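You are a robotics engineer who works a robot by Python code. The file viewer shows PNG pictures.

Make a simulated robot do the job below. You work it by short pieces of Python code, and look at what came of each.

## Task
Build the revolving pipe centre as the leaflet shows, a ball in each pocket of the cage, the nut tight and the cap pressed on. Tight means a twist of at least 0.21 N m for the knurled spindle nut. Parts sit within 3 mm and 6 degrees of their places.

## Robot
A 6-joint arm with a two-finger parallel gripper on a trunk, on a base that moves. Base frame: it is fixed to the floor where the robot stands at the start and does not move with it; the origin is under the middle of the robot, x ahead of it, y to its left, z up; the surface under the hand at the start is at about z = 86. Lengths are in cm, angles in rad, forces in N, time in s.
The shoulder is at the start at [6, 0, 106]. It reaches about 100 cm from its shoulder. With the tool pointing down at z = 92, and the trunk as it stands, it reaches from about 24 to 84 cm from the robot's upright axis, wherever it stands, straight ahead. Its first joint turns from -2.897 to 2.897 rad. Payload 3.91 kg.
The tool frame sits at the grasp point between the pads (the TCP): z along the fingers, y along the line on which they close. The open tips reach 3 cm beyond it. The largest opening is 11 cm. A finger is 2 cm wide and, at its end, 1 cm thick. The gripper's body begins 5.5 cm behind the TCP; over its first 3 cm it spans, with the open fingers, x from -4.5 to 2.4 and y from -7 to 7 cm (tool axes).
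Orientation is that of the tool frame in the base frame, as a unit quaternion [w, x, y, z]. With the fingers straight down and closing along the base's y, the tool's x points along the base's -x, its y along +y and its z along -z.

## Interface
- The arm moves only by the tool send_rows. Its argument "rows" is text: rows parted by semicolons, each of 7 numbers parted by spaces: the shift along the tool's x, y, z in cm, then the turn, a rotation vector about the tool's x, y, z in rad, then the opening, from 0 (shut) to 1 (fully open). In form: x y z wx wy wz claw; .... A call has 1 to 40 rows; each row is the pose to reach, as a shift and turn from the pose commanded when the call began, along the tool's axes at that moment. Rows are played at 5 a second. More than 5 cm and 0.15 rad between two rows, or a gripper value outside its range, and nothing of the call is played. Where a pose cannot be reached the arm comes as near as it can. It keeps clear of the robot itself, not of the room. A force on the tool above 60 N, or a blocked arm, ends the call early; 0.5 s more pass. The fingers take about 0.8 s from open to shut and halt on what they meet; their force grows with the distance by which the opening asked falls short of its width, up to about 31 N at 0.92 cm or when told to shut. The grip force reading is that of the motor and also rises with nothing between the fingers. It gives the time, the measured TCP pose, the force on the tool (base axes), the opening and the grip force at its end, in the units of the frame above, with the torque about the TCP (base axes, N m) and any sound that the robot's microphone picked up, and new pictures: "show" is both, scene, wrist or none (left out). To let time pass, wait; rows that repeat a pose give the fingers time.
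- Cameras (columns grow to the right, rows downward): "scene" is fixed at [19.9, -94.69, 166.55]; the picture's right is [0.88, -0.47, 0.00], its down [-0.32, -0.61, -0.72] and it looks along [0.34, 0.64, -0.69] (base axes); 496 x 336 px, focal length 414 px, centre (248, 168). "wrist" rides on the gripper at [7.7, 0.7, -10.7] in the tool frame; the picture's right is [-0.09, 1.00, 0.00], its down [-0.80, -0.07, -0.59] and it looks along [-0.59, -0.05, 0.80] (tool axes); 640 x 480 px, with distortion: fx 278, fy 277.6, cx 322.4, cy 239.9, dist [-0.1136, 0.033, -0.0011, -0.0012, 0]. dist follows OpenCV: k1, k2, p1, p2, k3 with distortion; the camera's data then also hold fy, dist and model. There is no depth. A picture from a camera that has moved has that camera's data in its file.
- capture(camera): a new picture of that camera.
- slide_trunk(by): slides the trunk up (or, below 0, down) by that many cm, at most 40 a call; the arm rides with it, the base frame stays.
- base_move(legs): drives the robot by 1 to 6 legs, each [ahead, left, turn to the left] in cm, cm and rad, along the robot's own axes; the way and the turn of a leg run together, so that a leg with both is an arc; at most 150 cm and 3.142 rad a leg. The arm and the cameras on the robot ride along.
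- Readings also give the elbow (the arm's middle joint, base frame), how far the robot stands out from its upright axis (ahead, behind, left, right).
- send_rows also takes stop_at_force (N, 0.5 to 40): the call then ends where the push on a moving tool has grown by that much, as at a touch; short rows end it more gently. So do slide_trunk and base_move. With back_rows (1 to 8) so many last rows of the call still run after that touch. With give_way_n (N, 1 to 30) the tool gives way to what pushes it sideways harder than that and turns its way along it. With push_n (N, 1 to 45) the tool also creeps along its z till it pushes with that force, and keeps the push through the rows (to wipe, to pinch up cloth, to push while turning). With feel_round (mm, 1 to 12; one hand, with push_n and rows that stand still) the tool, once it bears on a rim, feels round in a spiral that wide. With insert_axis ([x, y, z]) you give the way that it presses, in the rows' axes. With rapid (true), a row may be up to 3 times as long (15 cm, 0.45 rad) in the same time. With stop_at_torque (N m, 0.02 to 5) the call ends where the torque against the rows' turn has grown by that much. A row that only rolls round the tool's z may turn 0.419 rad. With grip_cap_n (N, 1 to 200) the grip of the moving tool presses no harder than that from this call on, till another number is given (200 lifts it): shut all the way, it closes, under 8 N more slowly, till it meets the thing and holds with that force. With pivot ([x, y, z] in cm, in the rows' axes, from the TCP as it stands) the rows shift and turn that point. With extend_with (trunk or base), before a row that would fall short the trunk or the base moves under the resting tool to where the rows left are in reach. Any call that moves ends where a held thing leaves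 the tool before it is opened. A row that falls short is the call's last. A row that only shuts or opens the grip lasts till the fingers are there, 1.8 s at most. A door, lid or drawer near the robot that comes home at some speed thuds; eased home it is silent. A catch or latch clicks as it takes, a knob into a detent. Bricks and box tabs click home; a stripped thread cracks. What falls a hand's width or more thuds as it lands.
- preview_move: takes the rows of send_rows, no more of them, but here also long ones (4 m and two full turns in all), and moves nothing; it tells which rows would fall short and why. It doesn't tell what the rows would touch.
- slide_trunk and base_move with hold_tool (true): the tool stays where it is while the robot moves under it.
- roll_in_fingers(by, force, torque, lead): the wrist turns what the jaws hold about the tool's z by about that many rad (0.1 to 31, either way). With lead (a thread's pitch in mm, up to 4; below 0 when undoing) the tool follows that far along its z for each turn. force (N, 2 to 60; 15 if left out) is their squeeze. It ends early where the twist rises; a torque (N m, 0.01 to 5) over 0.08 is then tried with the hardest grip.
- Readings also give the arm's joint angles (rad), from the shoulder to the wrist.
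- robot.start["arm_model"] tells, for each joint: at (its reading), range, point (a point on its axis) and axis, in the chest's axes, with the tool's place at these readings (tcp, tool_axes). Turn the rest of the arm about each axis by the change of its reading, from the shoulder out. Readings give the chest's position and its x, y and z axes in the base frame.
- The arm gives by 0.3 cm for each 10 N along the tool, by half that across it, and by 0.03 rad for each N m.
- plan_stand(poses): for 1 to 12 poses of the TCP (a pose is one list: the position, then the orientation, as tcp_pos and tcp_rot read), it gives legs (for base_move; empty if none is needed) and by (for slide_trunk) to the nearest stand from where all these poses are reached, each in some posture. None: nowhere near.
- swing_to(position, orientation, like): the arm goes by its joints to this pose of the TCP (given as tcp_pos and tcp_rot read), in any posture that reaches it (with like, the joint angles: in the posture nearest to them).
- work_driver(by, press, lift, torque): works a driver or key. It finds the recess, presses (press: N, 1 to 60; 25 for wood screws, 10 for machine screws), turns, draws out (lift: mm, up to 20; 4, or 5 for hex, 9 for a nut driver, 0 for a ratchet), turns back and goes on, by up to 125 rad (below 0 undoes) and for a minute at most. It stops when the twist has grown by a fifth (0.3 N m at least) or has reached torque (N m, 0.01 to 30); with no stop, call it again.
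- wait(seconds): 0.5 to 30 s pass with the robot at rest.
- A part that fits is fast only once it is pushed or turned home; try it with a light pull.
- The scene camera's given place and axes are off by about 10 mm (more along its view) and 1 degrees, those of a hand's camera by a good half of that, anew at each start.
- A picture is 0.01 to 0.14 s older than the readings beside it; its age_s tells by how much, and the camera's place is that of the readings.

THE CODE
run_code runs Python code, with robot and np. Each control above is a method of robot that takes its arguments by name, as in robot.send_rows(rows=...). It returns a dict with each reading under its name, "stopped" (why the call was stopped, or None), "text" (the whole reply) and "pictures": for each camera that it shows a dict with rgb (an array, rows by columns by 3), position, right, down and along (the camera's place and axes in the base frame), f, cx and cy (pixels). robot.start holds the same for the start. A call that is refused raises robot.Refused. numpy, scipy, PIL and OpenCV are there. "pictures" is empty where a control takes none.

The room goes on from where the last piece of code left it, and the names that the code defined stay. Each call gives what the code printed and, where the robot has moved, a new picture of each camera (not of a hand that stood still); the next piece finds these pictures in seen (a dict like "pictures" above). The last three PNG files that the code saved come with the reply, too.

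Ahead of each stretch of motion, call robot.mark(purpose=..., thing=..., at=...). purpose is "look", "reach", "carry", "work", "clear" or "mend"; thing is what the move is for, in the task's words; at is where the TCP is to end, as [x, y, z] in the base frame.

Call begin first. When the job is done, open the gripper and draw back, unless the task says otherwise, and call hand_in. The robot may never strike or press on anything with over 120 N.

Request:
begin()

```text
The code runs in /workdir/runs/start0.
clock: 0.0
tcp_pos: [40.39, -17.2, 118.73]
tcp_rot: [0.0, 0.001, 1.0, 0.0]
wrist_force: [0.3, 0.1, 0.4]
ft_torque: [-0.01, 0.02, 0.01]
grip_width: 10.99
grip_force: 0.0
joint angles: [0.295, 0.183, 0.0, 1.527, 0.0, 1.429, -0.295]
elbow: [8.7, -0.83, 149.2]
trunk travel left (down, up): [-47.5, 6.5]
robot x, y, heading: [-0.02, 0.22, -0.001]
stands out: [46.5, 28.0, 28.0, 28.0]
chest position: [0.04, 0.05, 105.86]
chest axes: [[1.0, 0.0, -0.0004], [0.0, 1.0, 0.0004], [0.0004, -0.0004, 1.0]]
at 0 s; pictures: scene, wrist
```

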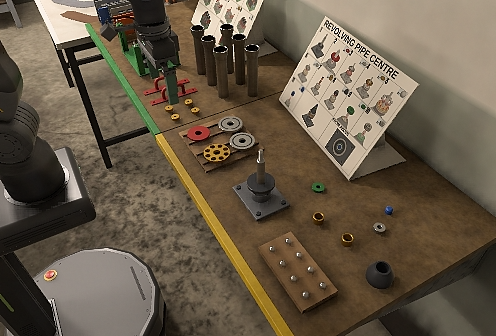

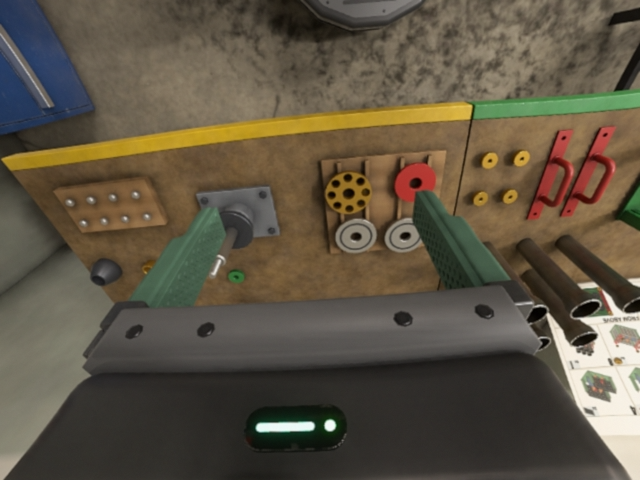

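```python
import cv2
from PIL import Image
print(robot.start.keys())
print(robot.start['arm_model'])
for k,p in robot.start['pictures'].items():
    print(k,{a:(b if a!='rgb' else b.shape) for a,b in p.items()})
def crop(img,x0,y0,x1,y1,s,name):
    c=img[y0:y1,x0:x1]
    c=cv2.resize(c,None,fx=s,fy=s,interpolation=cv2.INTER_CUBIC)
    Image.fromarray(c).save(name)
sc=robot.start['pictures']['scene']['rgb']
crop(sc,270,10,430,190,6,'a.png')
crop(sc,170,100,420,330,5,'b.png')
```

```text
dict_keys(['stopped', 'text', 'clock', 'tcp_pos', 'tcp_rot', 'wrist_force', 'ft_torque', 'grip_width', 'grip_force', 'joint angles', 'elbow', 'trunk travel left (down, up)', 'robot x, y, heading', 'stands out', 'chest position', 'chest axes', 'pictures', 'arm_model'])
{'at': [0.29479, 0.18361, 0.0, 1.52786, 0.0, 1.4303, -0.29479], 'range': [[-2.86234, 2.86234], [-1.46608, 2.05949], [0.0, 0.0], [0.03491, 2.6529], [-2.86234, 2.86234], [-2.00713, 2.00713], [-3.00197, 3.00197]], 'point': [[5.97, 0.03, -17.99], [5.96, 0.04, 0.01], [8.21, -0.64, 12.7], [8.75, -0.8, 43.21], [19.0, -3.91, 36.65], [40.3, -17.18, 33.23], [40.3, -17.19, 26.23]], 'axis': [[0.0004, -0.0004, -1.0], [0.2906, 0.9569, -0.0002], [0.0, 0.0, 0.0], [0.2906, 0.9569, -0.0002], [0.9475, -0.2877, -0.1397], [0.2906, 0.9569, -0.0003], [0.0003, -0.0004, -1.0]], 'slides': [False, False, False, False, False, False, False], 'tcp': [40.31, -17.19, 12.73], 'tool_axes': [[-1.0, 0.0, -0.0003], [0.0, 1.0, -0.0004], [0.0003, -0.0004, -1.0]]}
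scene {'position': array([ 19.9 , -94.69, 166.55]), 'right': array([ 0.883 , -0.4693,  0.    ]), 'down': array([-0.324 , -0.6097, -0.7234]), 'along': array([ 0.3395,  0.6388, -0.6904]), 'f': 413.8, 'cx': 248.0, 'cy': 168.0, 'age_s': 0.078, 'rgb': (336, 496, 3)}
wrist {'position': array([ 32.59, -16.6 , 129.4 ]), 'right': array([ 8.830e-02,  9.961e-01, -1.000e-04]), 'down': array([ 0.801 , -0.071 ,  0.5944]), 'along': array([ 0.592 , -0.0526, -0.8042]), 'f': 278.0, 'cx': 322.4, 'cy': 239.9, 'fy': 277.6, 'dist': array([-0.1136,  0.033 , -0.0011, -0.0012,  0.    ]), 'model': 'radial', 'age_s': 0.03, 'rgb': (480, 640, 3)}
at 0 s; pictures: a.png, b.png
```

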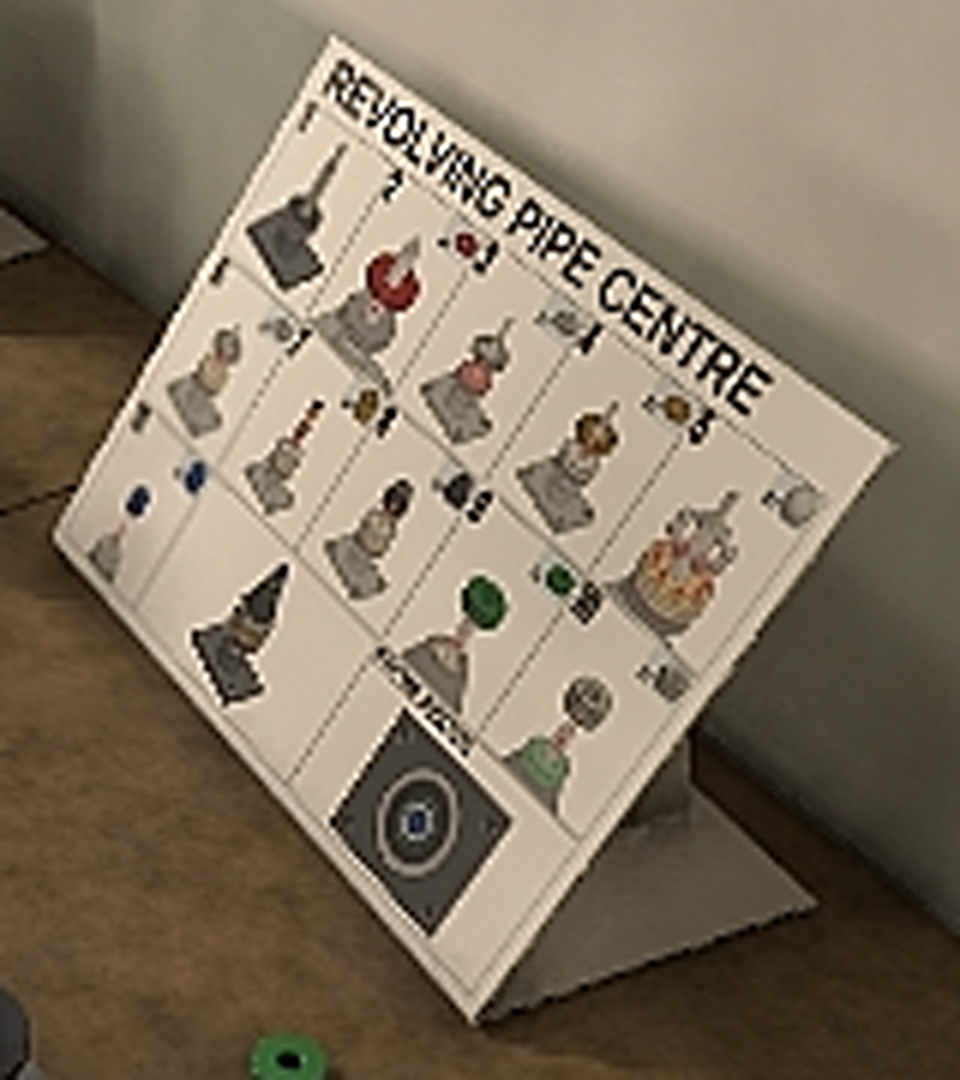

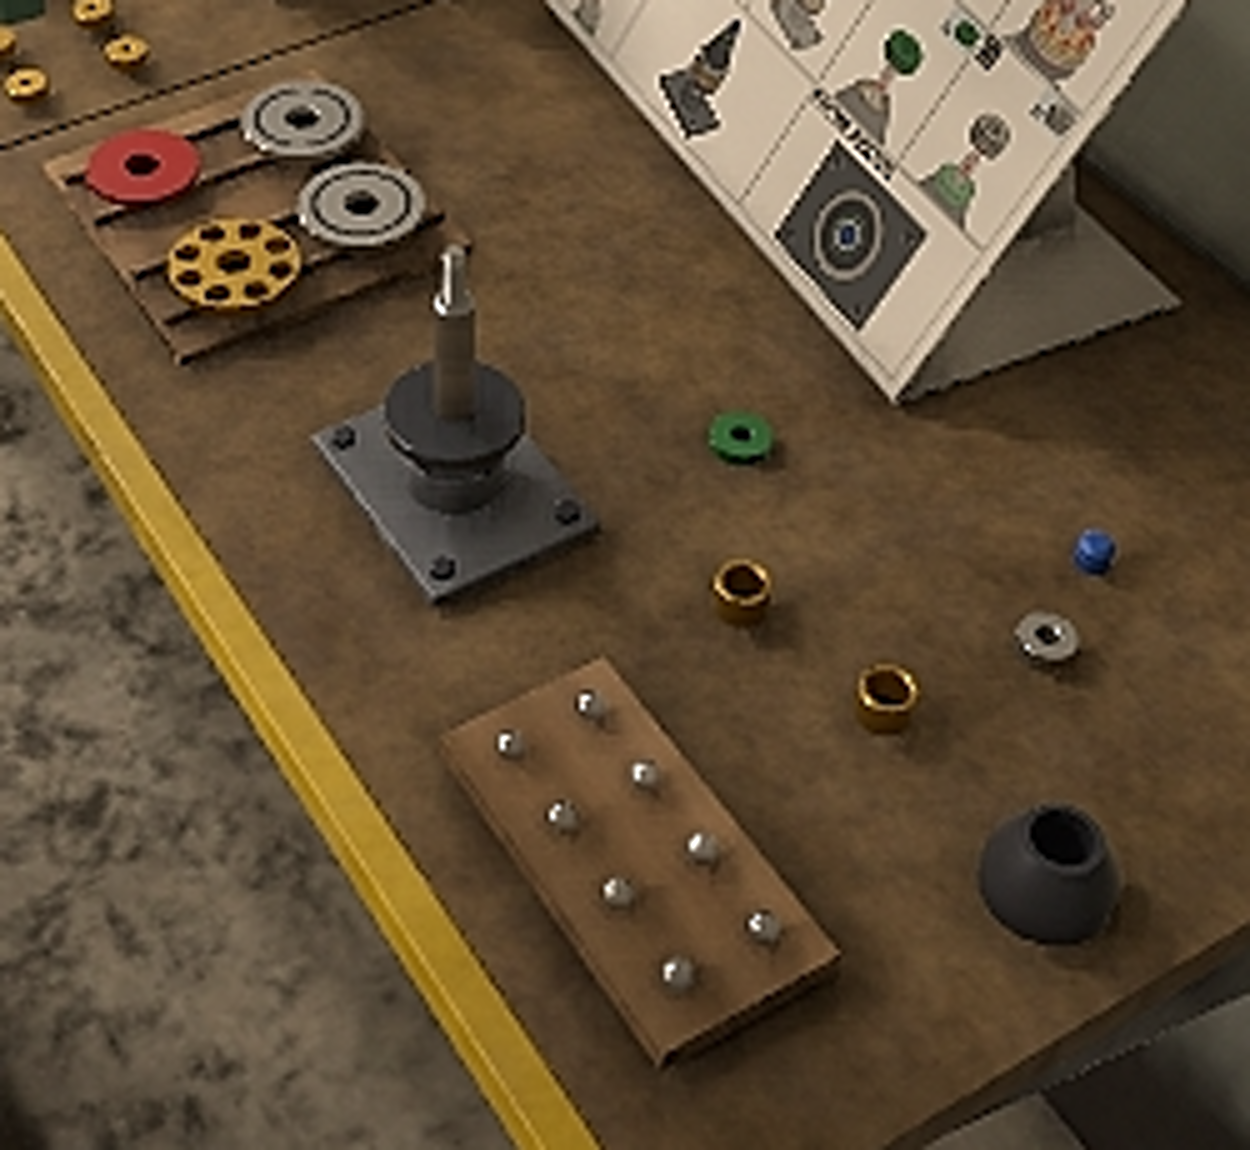

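```python
from scipy.spatial.transform import Rotation as Rot
def ray(p,u,v):
    if 'dist' in p:
        K=np.array([[p['f'],0,p['cx']],[0,p['fy'],p['cy']],[0,0,1]])
        xy=cv2.undistortPointsIter(np.array([[[u,v]]],float),K,np.array(p['dist']),None,None,(3,100,1e-9))[0,0]
    else:
        xy=np.array([(u-p['cx'])/p['f'],(v-p['cy'])/p['f']])
    d=p['right']*xy[0]+p['down']*xy[1]+p['along']
    return np.array(p['position']),d/np.linalg.norm(d)
def onz(p,u,v,z):
    o,d=ray(p,u,v); return o+d*(z-o[2])/d[2]
def proj(p,X):
    X=np.atleast_2d(X)-p['position']
    c=np.stack([X@p['right'],X@p['down'],X@p['along']],1)
    x=c[:,0]/c[:,2];y=c[:,1]/c[:,2]
    if 'dist' in p:
        k1,k2,p1,p2,k3=p['dist'];r2=x*x+y*y
        f=1+k1*r2+k2*r2*r2+k3*r2**3
        x,y=x*f+2*p1*x*y+p2*(r2+2*x*x),y*f+p1*(r2+2*y*y)+2*p2*x*y
    return np.stack([p['f']*x+p['cx'],p.get('fy',p['f'])*y+p['cy']],1)
def tri(obs):
    A=np.zeros((3,3));b=np.zeros(3)
    for p,u,v in obs:
        o,d=ray(p,u,v);M=np.eye(3)-np.outer(d,d);A+=M;b+=M@o
    X=np.linalg.solve(A,b)
    return X,[np.round(proj(p,X)[0]-[u,v],1) for p,u,v in obs]
np.set_printoptions(precision=3,suppress=True,linewidth=160)
S0=robot.start['pictures']['scene'];W0=robot.start['pictures']['wrist']
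def sb(x,y): return (170+(x+.5)/5-.5,100+(y+.5)/5-.5)
for n,s,w in [('red',sb(142,163),(416,182)),('cage',sb(234,262),(348.5,193)),('race1',sb(361,203),(355.5,236)),('race2',sb(301,118),(404,236)),('green',sb(741,433),(236,277)),('tip',sb(454,248),(212,276)),('cone',sb(1058,835),(98,277)),('ball',sb(588,703),(147,216))]:
    print(n,tri([(S0,*s),(W0,*w)]))
for n,s in [('bush1',sb(742,605)),('bush2',sb(886,712)),('nut',sb(1047,642)),('cap',sb(1093,560)),('leafBR',(349,180)),('leafBL',(279,100))]:
    print(n,onz(S0,*s,86))
crop(W0['rgb'],40,130,460,320,3,'a.png')
# leaflet rectified
src=np.float32([[270+332/6,10+35/6],[270+898/6,10+445/6],[270+474/6,10+1022/6],[270+52/6,10+540/6]])-0.4
H=cv2.getPerspectiveTransform(src,np.float32([[0,0],[1400,0],[1400,1000],[0,1000]]))
Image.fromarray(cv2.warpPerspective(sc,H,(1400,1000),flags=cv2.INTER_CUBIC)).save('b.png')
```

```text
red (array([51.583, -3.823, 90.313]), [array([ 0., -0.]), array([-0. , -0.1])])
cage (array([ 52.671, -14.292,  90.272]), [array([-0., -0.]), array([-0., -0.])])
race1 (array([ 61.042, -13.358,  90.472]), [array([-0.2,  0.3]), array([0.1, 0.6])])
race2 (array([61.381, -5.029, 90.885]), [array([-0.,  0.]), array([0. , 0.1])])
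green (array([ 70.526, -37.622,  88.973]), [array([-0.6,  0.8]), array([0.3, 1.2])])
tip (array([ 55.886, -32.846, 104.112]), [array([-0.4,  0.5]), array([0.2, 1.1])])
cone (array([ 66.464, -65.254,  91.819]), [array([-2.1,  2.3]), array([0.7, 3.2])])
ball (array([ 54.092, -48.965,  89.928]), [array([-0.6,  0.5]), array([0.2, 1.1])])
bush1 [ 65.993 -45.073  86.   ]
bush2 [ 68.282 -53.645  86.   ]
nut [ 77.84  -53.992  86.   ]
cap [ 83.419 -51.027  86.   ]
leafBR [ 81.682 -37.33   86.   ]
leafBL [84.576  4.508 86.   ]
at 0 s; pictures: a.png, b.png
```

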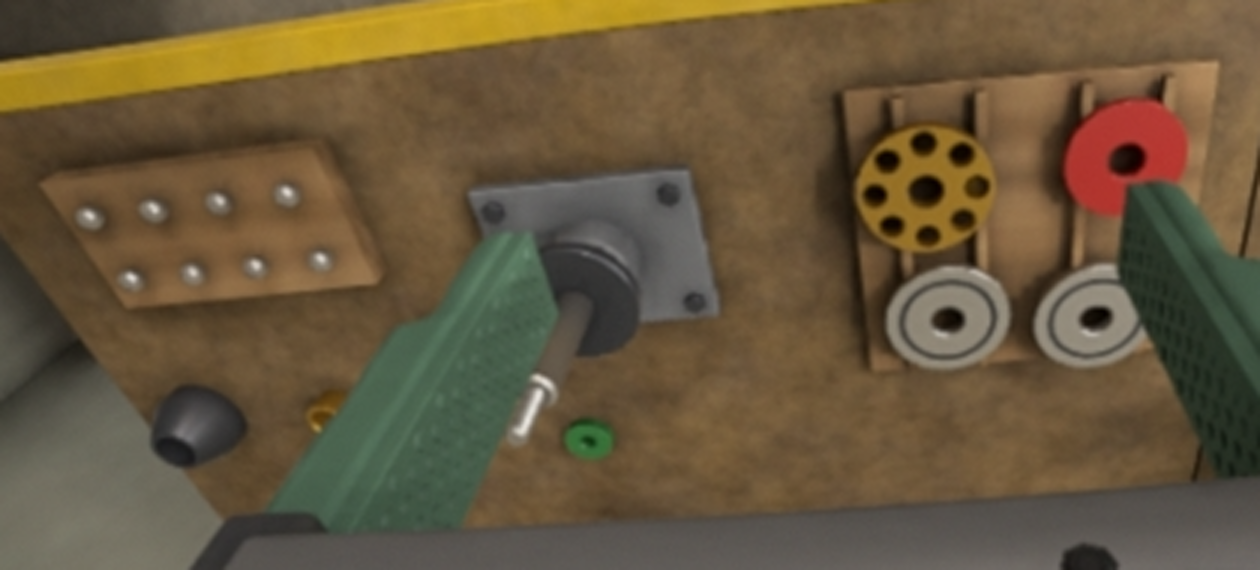

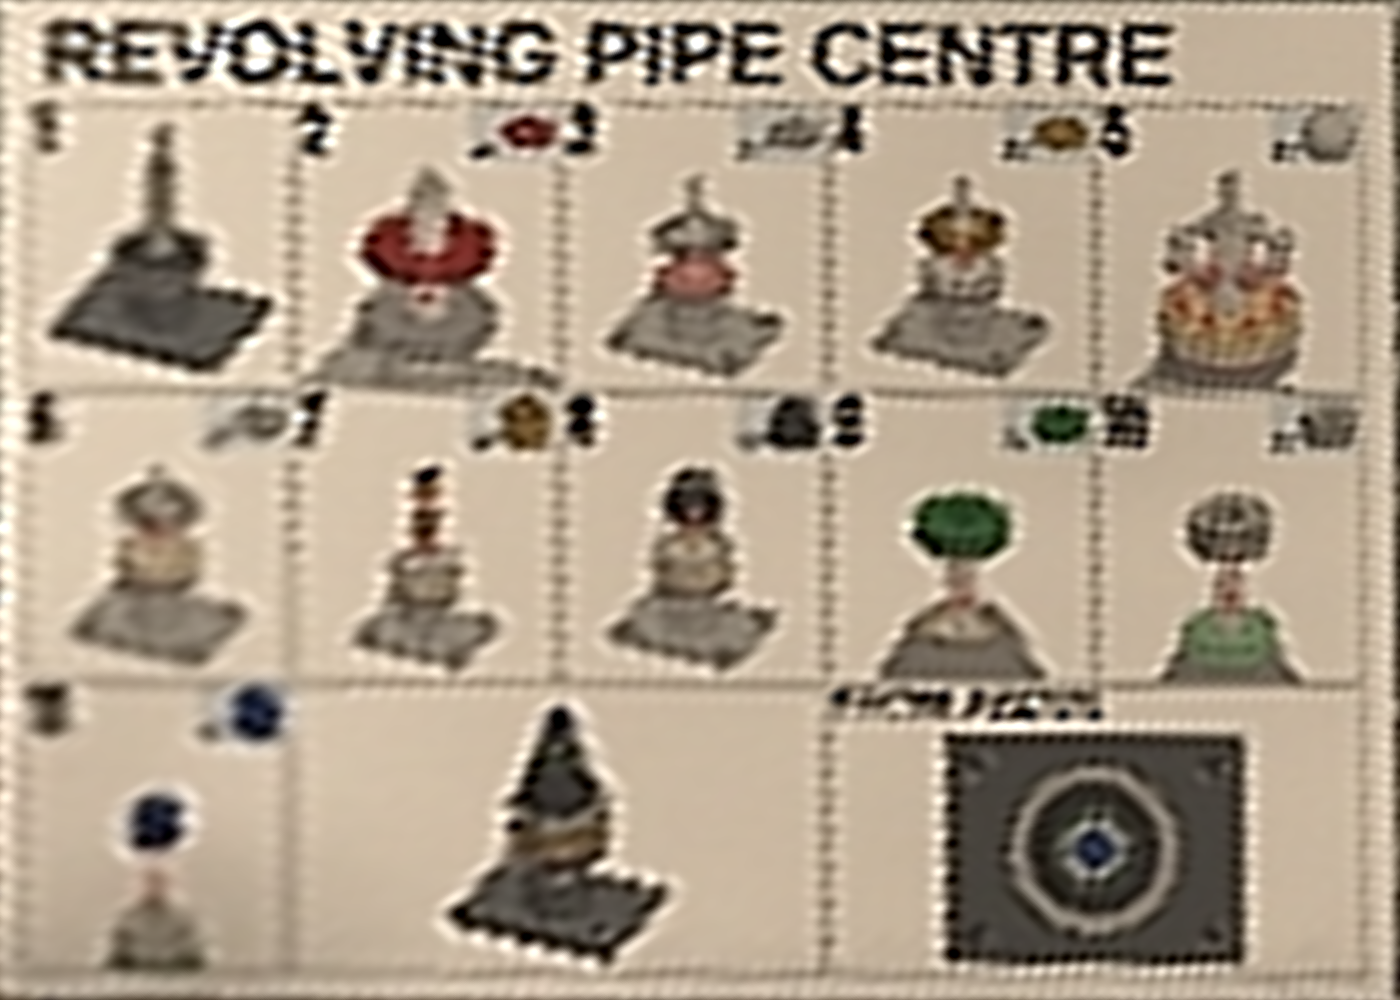

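```python
for n,uv,z in [('cab corner floor',(93,108),0),('cab corner',(93,108),30),('cab top',(35,0),0),('bench edge L',(3,158),86),('bench edge',(470,103),86),('bench edge',(240,125),86)]:
    print(n,onz(W0,*uv,z))
for uv in [(157,135),(280,335),(495,237),(352,335)]: print(onz(S0,*uv,86))
def Rtool(yaw=0,tilt=0):
    # tilt>0: fingers point back toward the camera side (camera comes over the grasp)
    R0=np.array([[-1,0,0],[0,1,0],[0,0,-1.]])
    return Rot.from_euler('z',yaw,degrees=True).as_matrix()@Rot.from_euler('y',tilt,degrees=True).as_matrix()@R0
def quat(R):
    q=Rot.from_matrix(R).as_quat();return [q[3],q[0],q[1],q[2]]
def mat(q): return Rot.from_quat([q[1],q[2],q[3],q[0]]).as_matrix()
print(Rtool(0,30))
poses=[[52,-4,91]+quat(Rtool(0,30)),[61,-5,91]+quat(Rtool(0,30)),[56,-33,110]+quat(Rtool(0,30)),[56,-33,94]+quat(Rtool(0,30)),[82,-51,90]+quat(Rtool(0,0)),[66,-66,92]+quat(Rtool(0,0)),[73,-17,112]+quat(Rtool(0,-49))]
r=robot.plan_stand(poses=[[float(x) for x in p] for p in poses]);print(r['text'])
Image.fromarray(cv2.resize(sc,None,fx=3,fy=3,interpolation=cv2.INTER_CUBIC)).save('a.png')
```

```text
cab corner floor [  44.247 -122.46     0.   ]
cab corner [ 41.545 -97.917  30.   ]
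cab top [   7.622 -121.845    0.   ]
bench edge L [ 42.218 -72.813  86.   ]
bench edge [41.313  4.636 86.   ]
bench edge [ 41.817 -29.967  86.   ]
[41.69   5.964 86.   ]
[ 42.615 -65.462  86.   ]
[100.601 -69.164  86.   ]
[ 55.213 -72.158  86.   ]
[[-0.866  0.    -0.5  ]
 [ 0.     1.     0.   ]
 [ 0.5    0.    -0.866]]
legs: [[22.5, -22.5, 0.0]]
by: -10.0
at 0 s; pictures: scene, wrist, a.png
```

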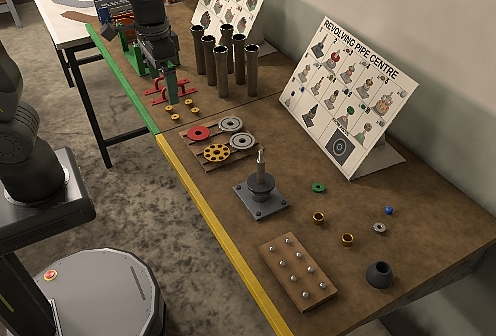

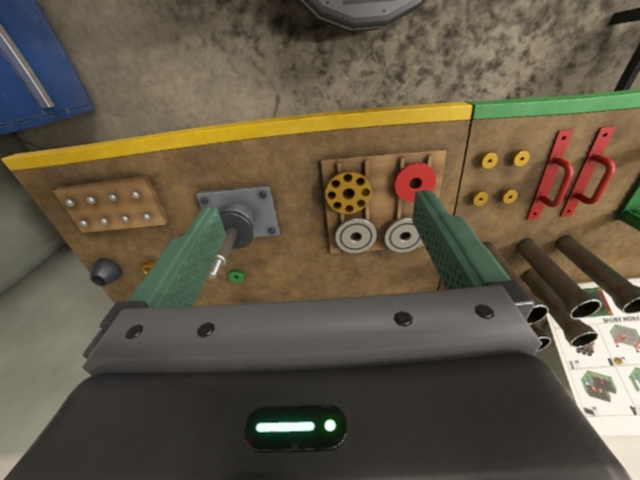

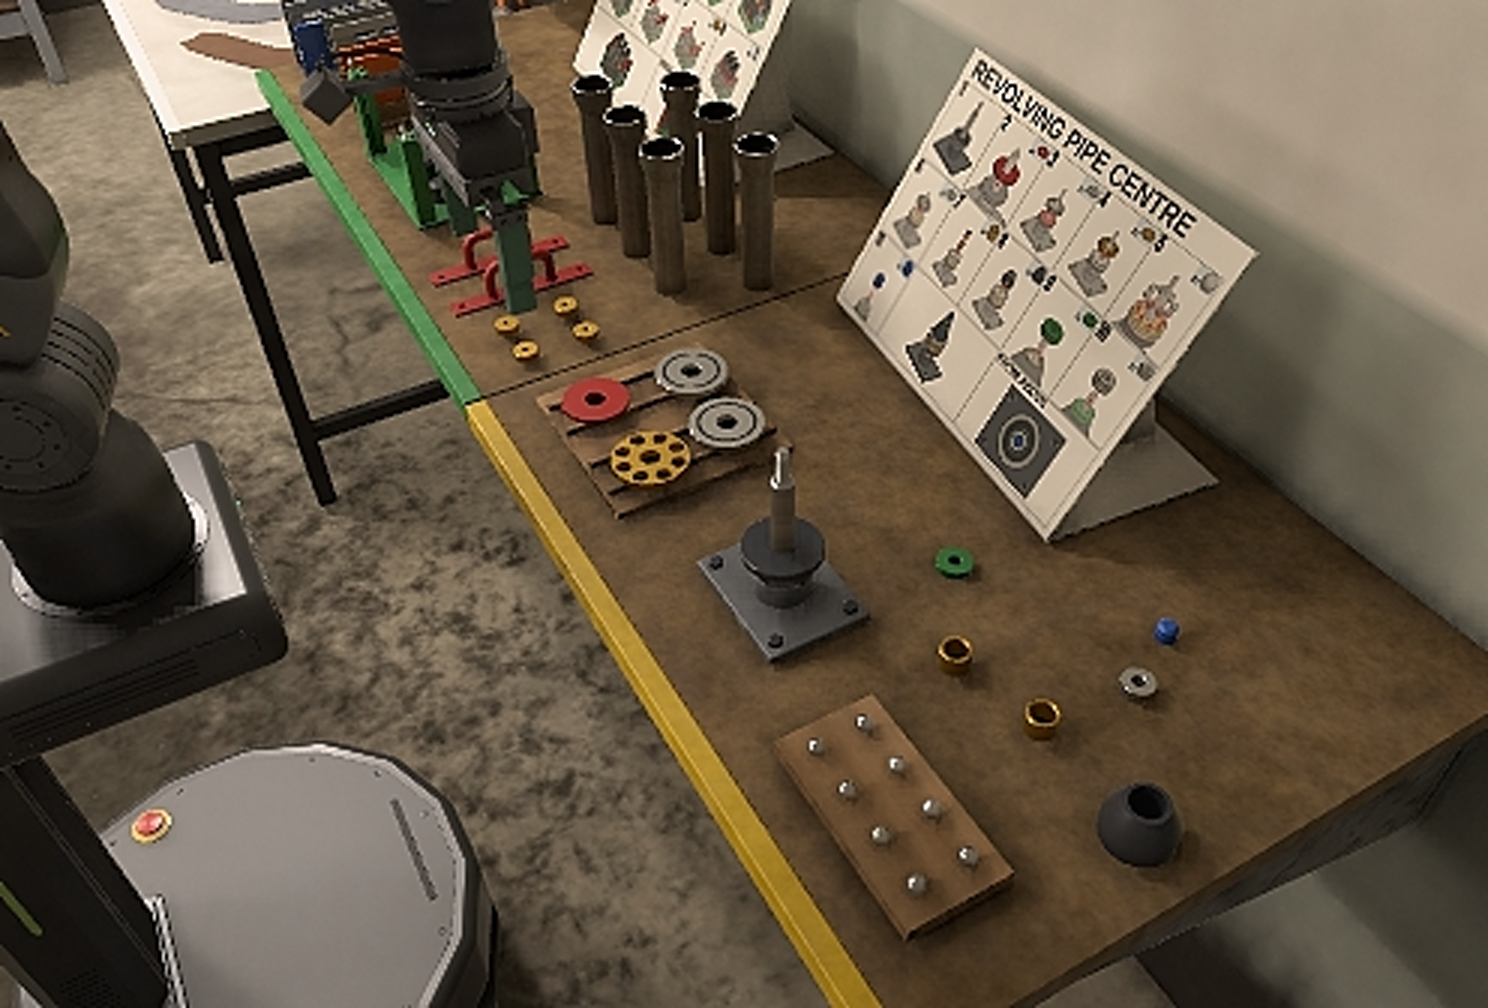

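```python
from scipy.optimize import least_squares
from scipy.spatial.transform import Slerp
AM=robot.start['arm_model']
def fk(q):
    R=np.eye(3);t=np.zeros(3)
    for i in range(7):
        a=np.array(AM['axis'][i])
        if np.linalg.norm(a)<.5: continue
        Ri=Rot.from_rotvec(a/np.linalg.norm(a)*(q[i]-AM['at'][i])).as_matrix();p=np.array(AM['point'][i])
        t=t+R@(p-Ri@p);R=R@Ri
    return R@np.array(AM['tcp'])+t,R@np.array(AM['tool_axes']).T
def ik(p,R,chest,q0=None):
    q0=np.array(AM['at'] if q0 is None else q0)
    def f(q):
        a,b=fk(q);return np.r_[(a+chest-p)/20,Rot.from_matrix(b@R.T).as_rotvec(),q[2]]
    s=least_squares(f,q0);return s.x,s.cost
for ch in [(6,-36,106),(9,-36,106)]:
  print(ch)
  for n,p,y,t in [('red',(52,-4,91),0,30),('race',(61,-5,91),0,30),('above',(56,-33,110),0,30),('seat',(56,-33,94),0,30),('cap',(82,-51,90),0,0),('cap',(82,-51,90),0,30),('cone',(66,-66,92),0,0),('leaf',(73,-17,112),0,-49),('ball',(52,-60,92),0,0),('nut',(56,-33,108),0,0)]:
    q,c=ik(np.array(p),Rtool(y,t),np.array(ch));print(n,q,round(c,5))
```

```text
(6, -36, 106)
red [-0.67   0.977 -0.     1.167  0.32   1.429  0.555] 0.0
race [-0.575  1.114 -0.     0.873  0.276  1.605  0.521] 0.0
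above [-0.174  0.629  0.     1.243  0.089  1.787  0.17 ] 0.0
seat [-0.174  0.848 -0.     1.382  0.088  1.429  0.138] 0.0
cap [ 0.121  1.209  0.     0.664  0.     1.27  -0.121] 0.0
cap [ 0.104  1.659 -0.    -0.241 -0.068  2.197 -0.132] 0.00239
cone [ 0.402  0.968 -0.     1.117  0.     1.058 -0.402] 0.0
leaf [-0.453  0.57   0.     1.596 -1.111  0.377  1.391] 0.0
ball [ 0.401  0.719 -0.     1.645  0.     0.777 -0.401] 0.0
nut [-0.215  0.412  0.     1.569  0.001  1.161  0.215] 0.0
(9, -36, 106)
red [-0.702  0.936 -0.     1.257  0.336  1.375  0.564] 0.0
race [-0.6    1.061 -0.     0.987  0.287  1.54   0.526] 0.0
above [-0.184  0.567  0.     1.342  0.094  1.748  0.176] 0.0
seat [-0.184  0.801 -0.     1.483  0.094  1.375  0.141] 0.0
cap [ 0.126  1.137  0.     0.819  0.     1.186 -0.126] 0.0
cap [ 0.11   1.512  0.     0.092 -0.062  2.058 -0.124] 0.0
cone [ 0.422  0.92  -0.     1.218  0.     1.004 -0.422] 0.0
leaf [-0.469  0.516 -0.     1.688 -1.205  0.373  1.502] 0.0
ball [ 0.428  0.683  0.     1.724  0.     0.736 -0.428] 0.0
nut [-0.231  0.35   0.     1.654  0.001  1.138  0.23 ] 0.0
at 0 s; pictures: none, as the robot has not moved
```

```python
LOG=[];PICS=[]
st={}
def upd(r,cmd=None):
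    st['p']=np.array(r['tcp_pos'],float);st['R']=mat(r['tcp_rot']);st['r']=r
    if cmd is not None and not r.get('stopped'): st['cp'],st['cR']=cmd
    else: st['cp'],st['cR']=st['p'].copy(),st['R'].copy()
    LOG.append(r['text'])
def snap(name=None):
    r=robot.capture(camera='wrist');p=r['pictures']['wrist']
    p['tp']=st['p'].copy();p['tR']=st['R'].copy();p['name']=name;PICS.append(p);return p
upd(robot.start);st['g']=1.0
W0['tp']=st['p'].copy();W0['tR']=st['R'].copy()
robot.mark(purpose='reach',thing='stand in front of the spindle',at=[48.4,-53.2,118.7])
r=robot.base_move(legs=[[8,-36,0]]);upd(r);print(r['text'])
W1=snap('afterbase')
```

```text
clock: 2.4
tcp_pos: [48.39, -53.11, 118.6]
tcp_rot: [0.0, -0.001, 1.0, 0.0]
wrist_force: [-0.5, -0.3, 0.5]
ft_torque: [0.01, -0.02, 0.01]
grip_width: 10.99
grip_force: 0.0
joint angles: [0.293, 0.183, 0.0, 1.527, 0.0, 1.431, -0.295]
elbow: [16.76, -36.76, 149.57]
trunk travel left (down, up): [-47.5, 6.5]
robot x, y, heading: [8.16, -36.18, 0.004]
stands out: [46.5, 28.0, 28.0, 28.0]
chest position: [8.08, -35.94, 106.01]
chest axes: [[1.0, 0.0032, -0.0002], [-0.0032, 1.0, -0.0003], [0.0002, 0.0003, 1.0]]
at 2 s; pictures: scene, wrist
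```

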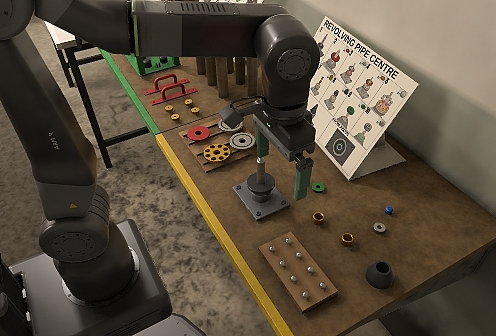

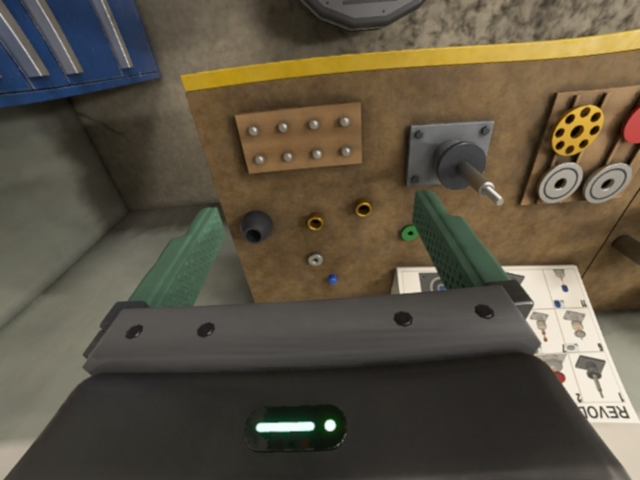

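```python
crop(W1['rgb'][::-1,::-1].copy(),0,50,140,220,7,'a.png')
crop(W1['rgb'],225,90,425,300,6,'b.png')
crop(W1['rgb'],395,80,640,220,6,'c.png')
print({k:v for k,v in W1.items() if k!='rgb'})
```

```text
{'position': array([ 40.79, -52.39, 129.48]), 'right': array([0.084, 0.997, 0.001]), 'down': array([ 0.802, -0.068,  0.594]), 'along': array([ 0.592, -0.048, -0.805]), 'f': 278.0, 'cx': 322.4, 'cy': 239.9, 'fy': 277.6, 'dist': array([-0.114,  0.033, -0.001, -0.001,  0.   ]), 'model': 'radial', 'age_s': 0.046, 'tp': array([ 48.39, -53.11, 118.6 ]), 'tR': array([[-1.   , -0.002,  0.   ],
       [-0.002,  1.   ,  0.   ],
       [-0.   ,  0.   , -1.   ]]), 'name': 'afterbase'}
at 2 s; pictures: a.png, b.png, c.png
```

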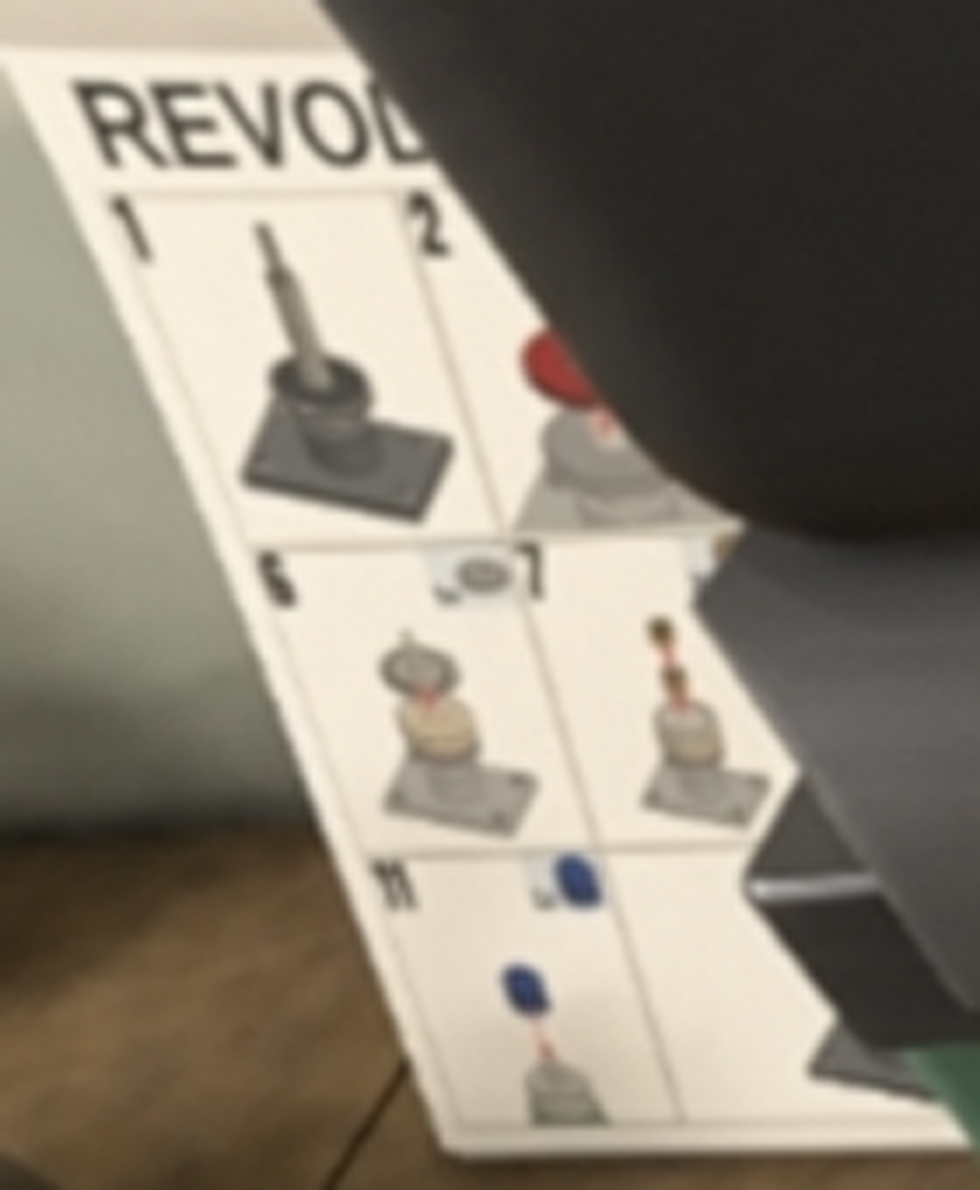

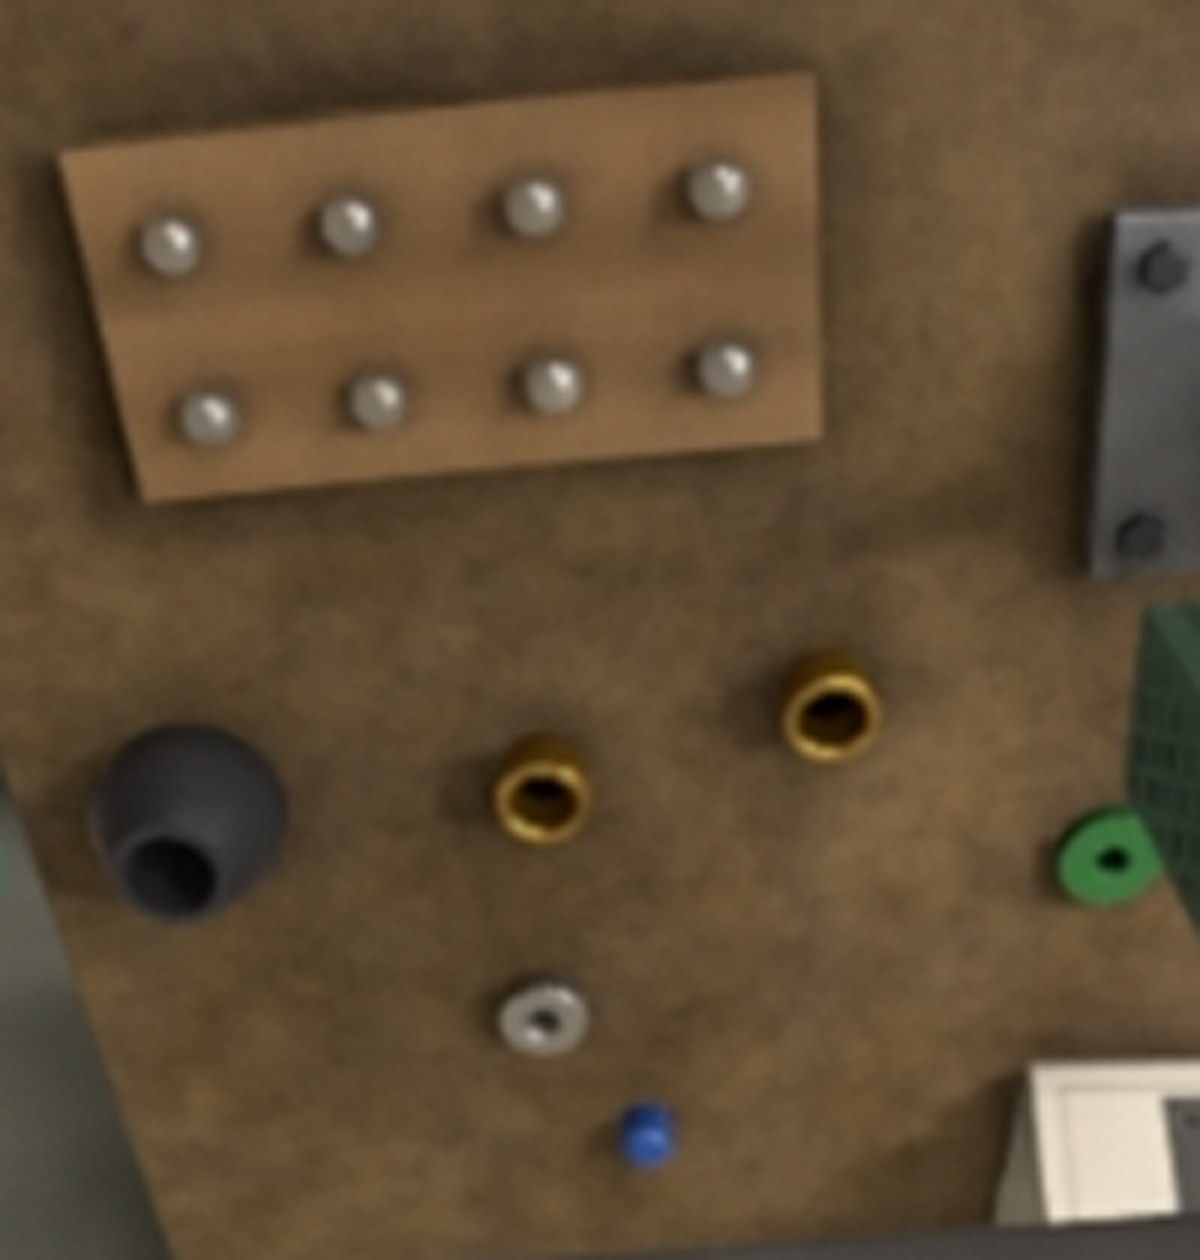

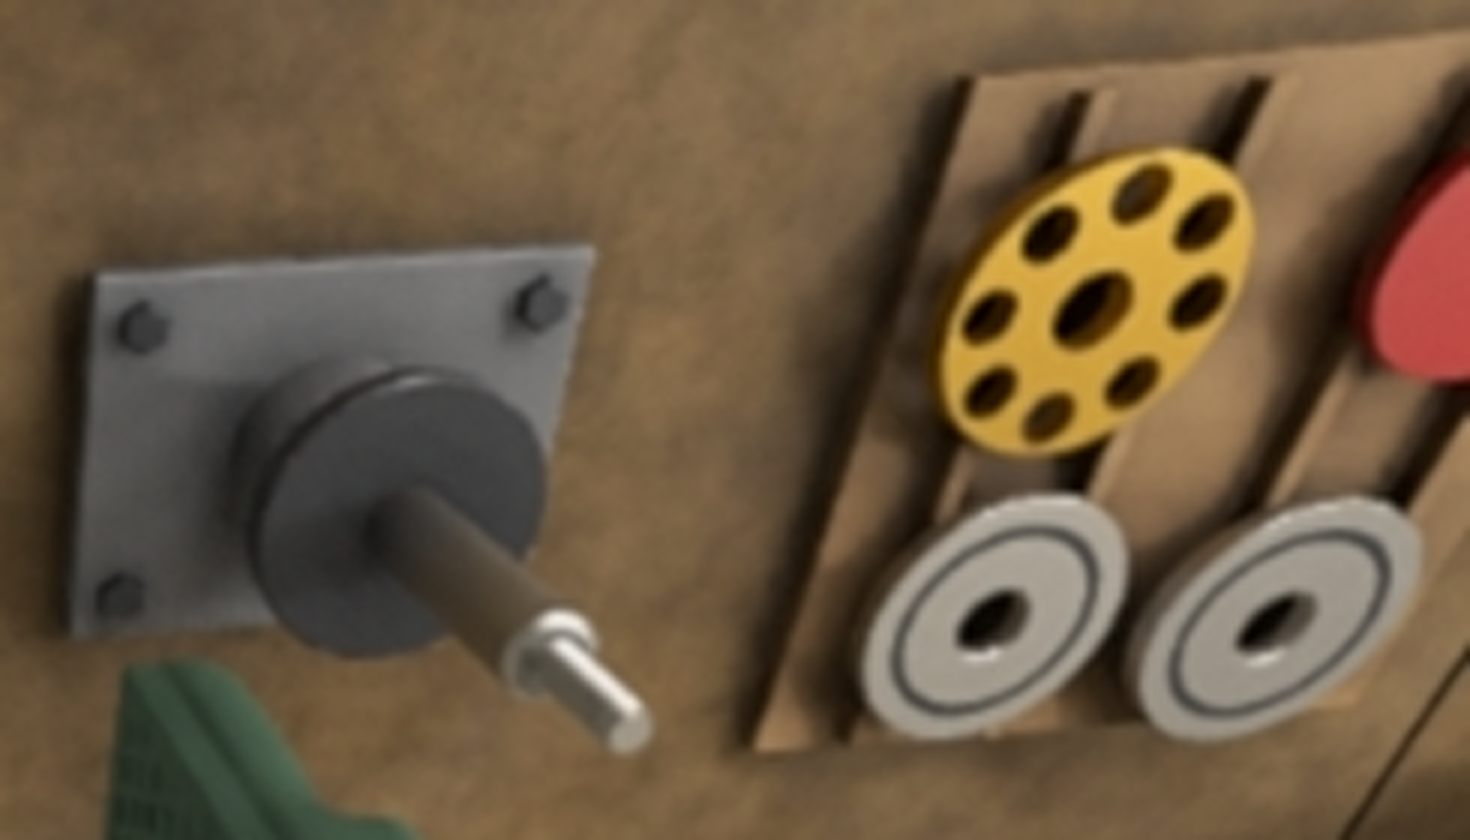

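```python
def cc(x0,y0,s): return lambda x,y:(x0+(x+.5)/s-.5,y0+(y+.5)/s-.5)
w0=cc(40,130,3);w1b=cc(225,90,6);w1c=cc(395,80,6)
F={
'b0':[(W0,*w0(287,196)),(W1,*w1b(718,190)),(S0,*sb(510,743))],
'b1':[(W0,*w0(218,203)),(W1,*w1b(534,207)),(S0,*sb(562,815))],
'b2':[(W0,*w0(153,210)),(W1,*w1b(348,226)),(S0,*sb(617,892))],
'b3':[(W0,*w0(90,217)),(W1,*w1b(170,246)),(S0,*sb(677,973))],
'b4':[(W0,*w0(320,260)),(W1,*w1b(726,369)),(S0,*sb(588,704))],
'b5':[(W0,*w0(256,266)),(W1,*w1b(552,385)),(S0,*sb(644,773))],
'b6':[(W0,*w0(192,273)),(W1,*w1b(379,401)),(S0,*sb(702,847))],
'b7':[(W0,*w0(131,279)),(W1,*w1b(209,418)),(S0,*sb(764,926))],
'cage':[(W0,*w0(926,189)),(W1,*w1c(1093,310)),(S0,*sb(234,262))],
'race1':[(W0,*w0(948,319)),(W1,*w1c(994,621)),(S0,*sb(361,203))],
'race2':[(W0,*w0(1096,318)),(W1,*w1c(1277,622)),(S0,*sb(301,118))],
'red':[(W0,*w0(1127,158)),(S0,*sb(142,163))],
'tip':[(W0,*w0(517,436)),(W1,*w1c(629,733)),(S0,*sb(454,249))],
'bolt0':[(W0,*w0(492,213)),(W1,*w1c(142,330)),(S0,*sb(443,567))],
'bolt1':[(W0,*w0(668,194)),(W1,*w1c(541,303)),(S0,*sb(344,437))],
'bolt2':[(W1,*w1c(120,600)),(S0,*sb(568,510))],
'pc0':[(W0,*w0(470,190)),(W1,*w1c(96,273)),(S0,*sb(437,598))],
'pc1':[(W0,*w0(688,169)),(W1,*w1c(593,245)),(S0,*sb(311,437))],
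'green':[(W0,*w0(589,441)),(W1,*w1b(1113,859)),(S0,*sb(741,433))],
'cone':[(W0,*w0(176,451)),(W1,*w1b(170,877)),(S0,*sb(1059,835))],
'bush1':[(W1,*w1b(831,716)),(S0,*sb(742,580))],
'bush2':[(W0,*w0(326,417)),(W1,*w1b(542,799)),(S0,*sb(886,686))],
'nut':[(W1,*w1b(544,1021)),(S0,*sb(1047,634))],
'cap':[(W1,*w1b(646,1146)),(S0,*sb(1094,543))],
'bc0':[(W0,*w0(40,184)),(W1,*w1b(60,153)),(S0,*sb(664,1053))],
'bc1':[(W0,*w0(126,308)),(W1,*w1b(144,502)),(S0,*sb(839,955))],
'tc0':[(W0,*w0(843,92)),(W1,*w1c(972,78)),(S0,*sb(180,358))],
}
for n,o in F.items():
    ow=[x for x in o if x[0] is not S0]
    print(n,tri(o)[0],tri(ow) if len(ow)>1 else '')
crop(W0['rgb'],120,175,280,315,8,'a.png');crop(W0['rgb'],390,175,540,315,8,'b.png')
print(proj(W0,[W0['tp']+W0['tR']@np.array([x,y,3]) for x in(-1,1) for y in(-5.5,5.5)]))
```

```text
b0 [ 50.003 -49.544  89.808] (array([ 50.293, -50.039,  88.76 ]), [array([0. , 0.1]), array([-0. , -0.1])])
b1 [ 49.998 -53.831  89.922] (array([ 50.249, -54.377,  88.906]), [array([0.2, 0.3]), array([-0.1, -0.4])])
b2 [ 50.029 -58.125  89.942] (array([ 50.296, -58.811,  88.821]), [array([0.2, 0.4]), array([-0.2, -0.5])])
b3 [ 50.094 -62.37   89.951] (array([ 50.321, -63.131,  88.834]), [array([0.3, 0.5]), array([-0.2, -0.6])])
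b4 [ 54.158 -49.482  89.919] (array([ 54.605, -50.034,  88.751]), [array([0.1, 0.2]), array([-0.1, -0.2])])
b5 [ 54.245 -53.749  89.926] (array([ 54.635, -54.375,  88.749]), [array([0.1, 0.3]), array([-0.1, -0.4])])
b6 [ 54.271 -58.041  90.038] (array([ 54.598, -58.701,  88.939]), [array([0.2, 0.3]), array([-0.1, -0.4])])
b7 [ 54.328 -62.319  90.052] (array([ 54.598, -63.022,  88.999]), [array([0.2, 0.4]), array([-0.2, -0.5])])
cage [ 53.133 -14.281  89.418] (array([ 53.621, -14.196,  88.404]), [array([0.1, 0.3]), array([-0.1, -0.3])])
race1 [ 61.67  -13.323  89.573] (array([ 62.408, -13.18 ,  88.417]), [array([-0. , -0.1]), array([-0.,  0.])])
race2 [62.289 -4.465 89.528] (array([63.112, -4.119, 88.357]), [array([-0.1, -0.3]), array([0.1, 0.3])])
red [51.548 -3.969 90.445] 
tip [ 56.209 -33.268 103.599] (array([ 56.716, -33.579, 102.824]), [array([0. , 0.1]), array([-0.1, -0.2])])
bolt0 [ 52.785 -38.638  88.763] (array([ 53.193, -38.976,  87.631]), [array([0.1, 0.2]), array([-0.1, -0.3])])
bolt1 [ 52.676 -28.423  88.503] (array([ 53.101, -28.581,  87.42 ]), [array([0. , 0.1]), array([-0. , -0.2])])
bolt2 [ 58.262 -40.412  92.535] 
pc0 [ 51.622 -39.76   88.171] (array([ 51.882, -40.087,  87.053]), [array([0.1, 0.1]), array([-0. , -0.2])])
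pc1 [ 51.444 -27.134  88.001] (array([ 51.858, -27.267,  86.976]), [array([-0. , -0.1]), array([0. , 0.1])])
green [ 70.687 -38.051  88.64 ] (array([ 71.56 , -38.406,  87.318]), [array([-0.1, -0.2]), array([0.1, 0.2])])
cone [ 66.586 -65.573  92.111] (array([ 67.261, -66.517,  90.884]), [array([-0.,  0.]), array([ 0., -0.])])
bush1 [ 62.917 -47.878  92.415] 
bush2 [ 66.255 -55.107  89.954] (array([ 66.95 , -55.848,  88.588]), [array([0.1, 0.2]), array([-0.1, -0.3])])
nut [ 74.058 -56.339  90.939] 
cap [ 79.256 -53.5    91.444] 
bc0 [ 47.95  -64.704  89.336] (array([ 48.073, -65.375,  88.394]), [array([0.1, 0.2]), array([-0.1, -0.2])])
bc1 [ 56.558 -64.605  89.533] (array([ 56.884, -65.326,  88.521]), [array([0.1, 0.2]), array([-0.1, -0.2])])
tc0 [ 47.957 -18.284  87.716] (array([ 48.348, -18.276,  86.651]), [array([-0. , -0.1]), array([-0.,  0.])])
[[234.101 229.023]
 [419.46  215.6  ]
 [224.605 199.651]
 [423.563 184.239]]
at 2 s; pictures: a.png, b.png
```

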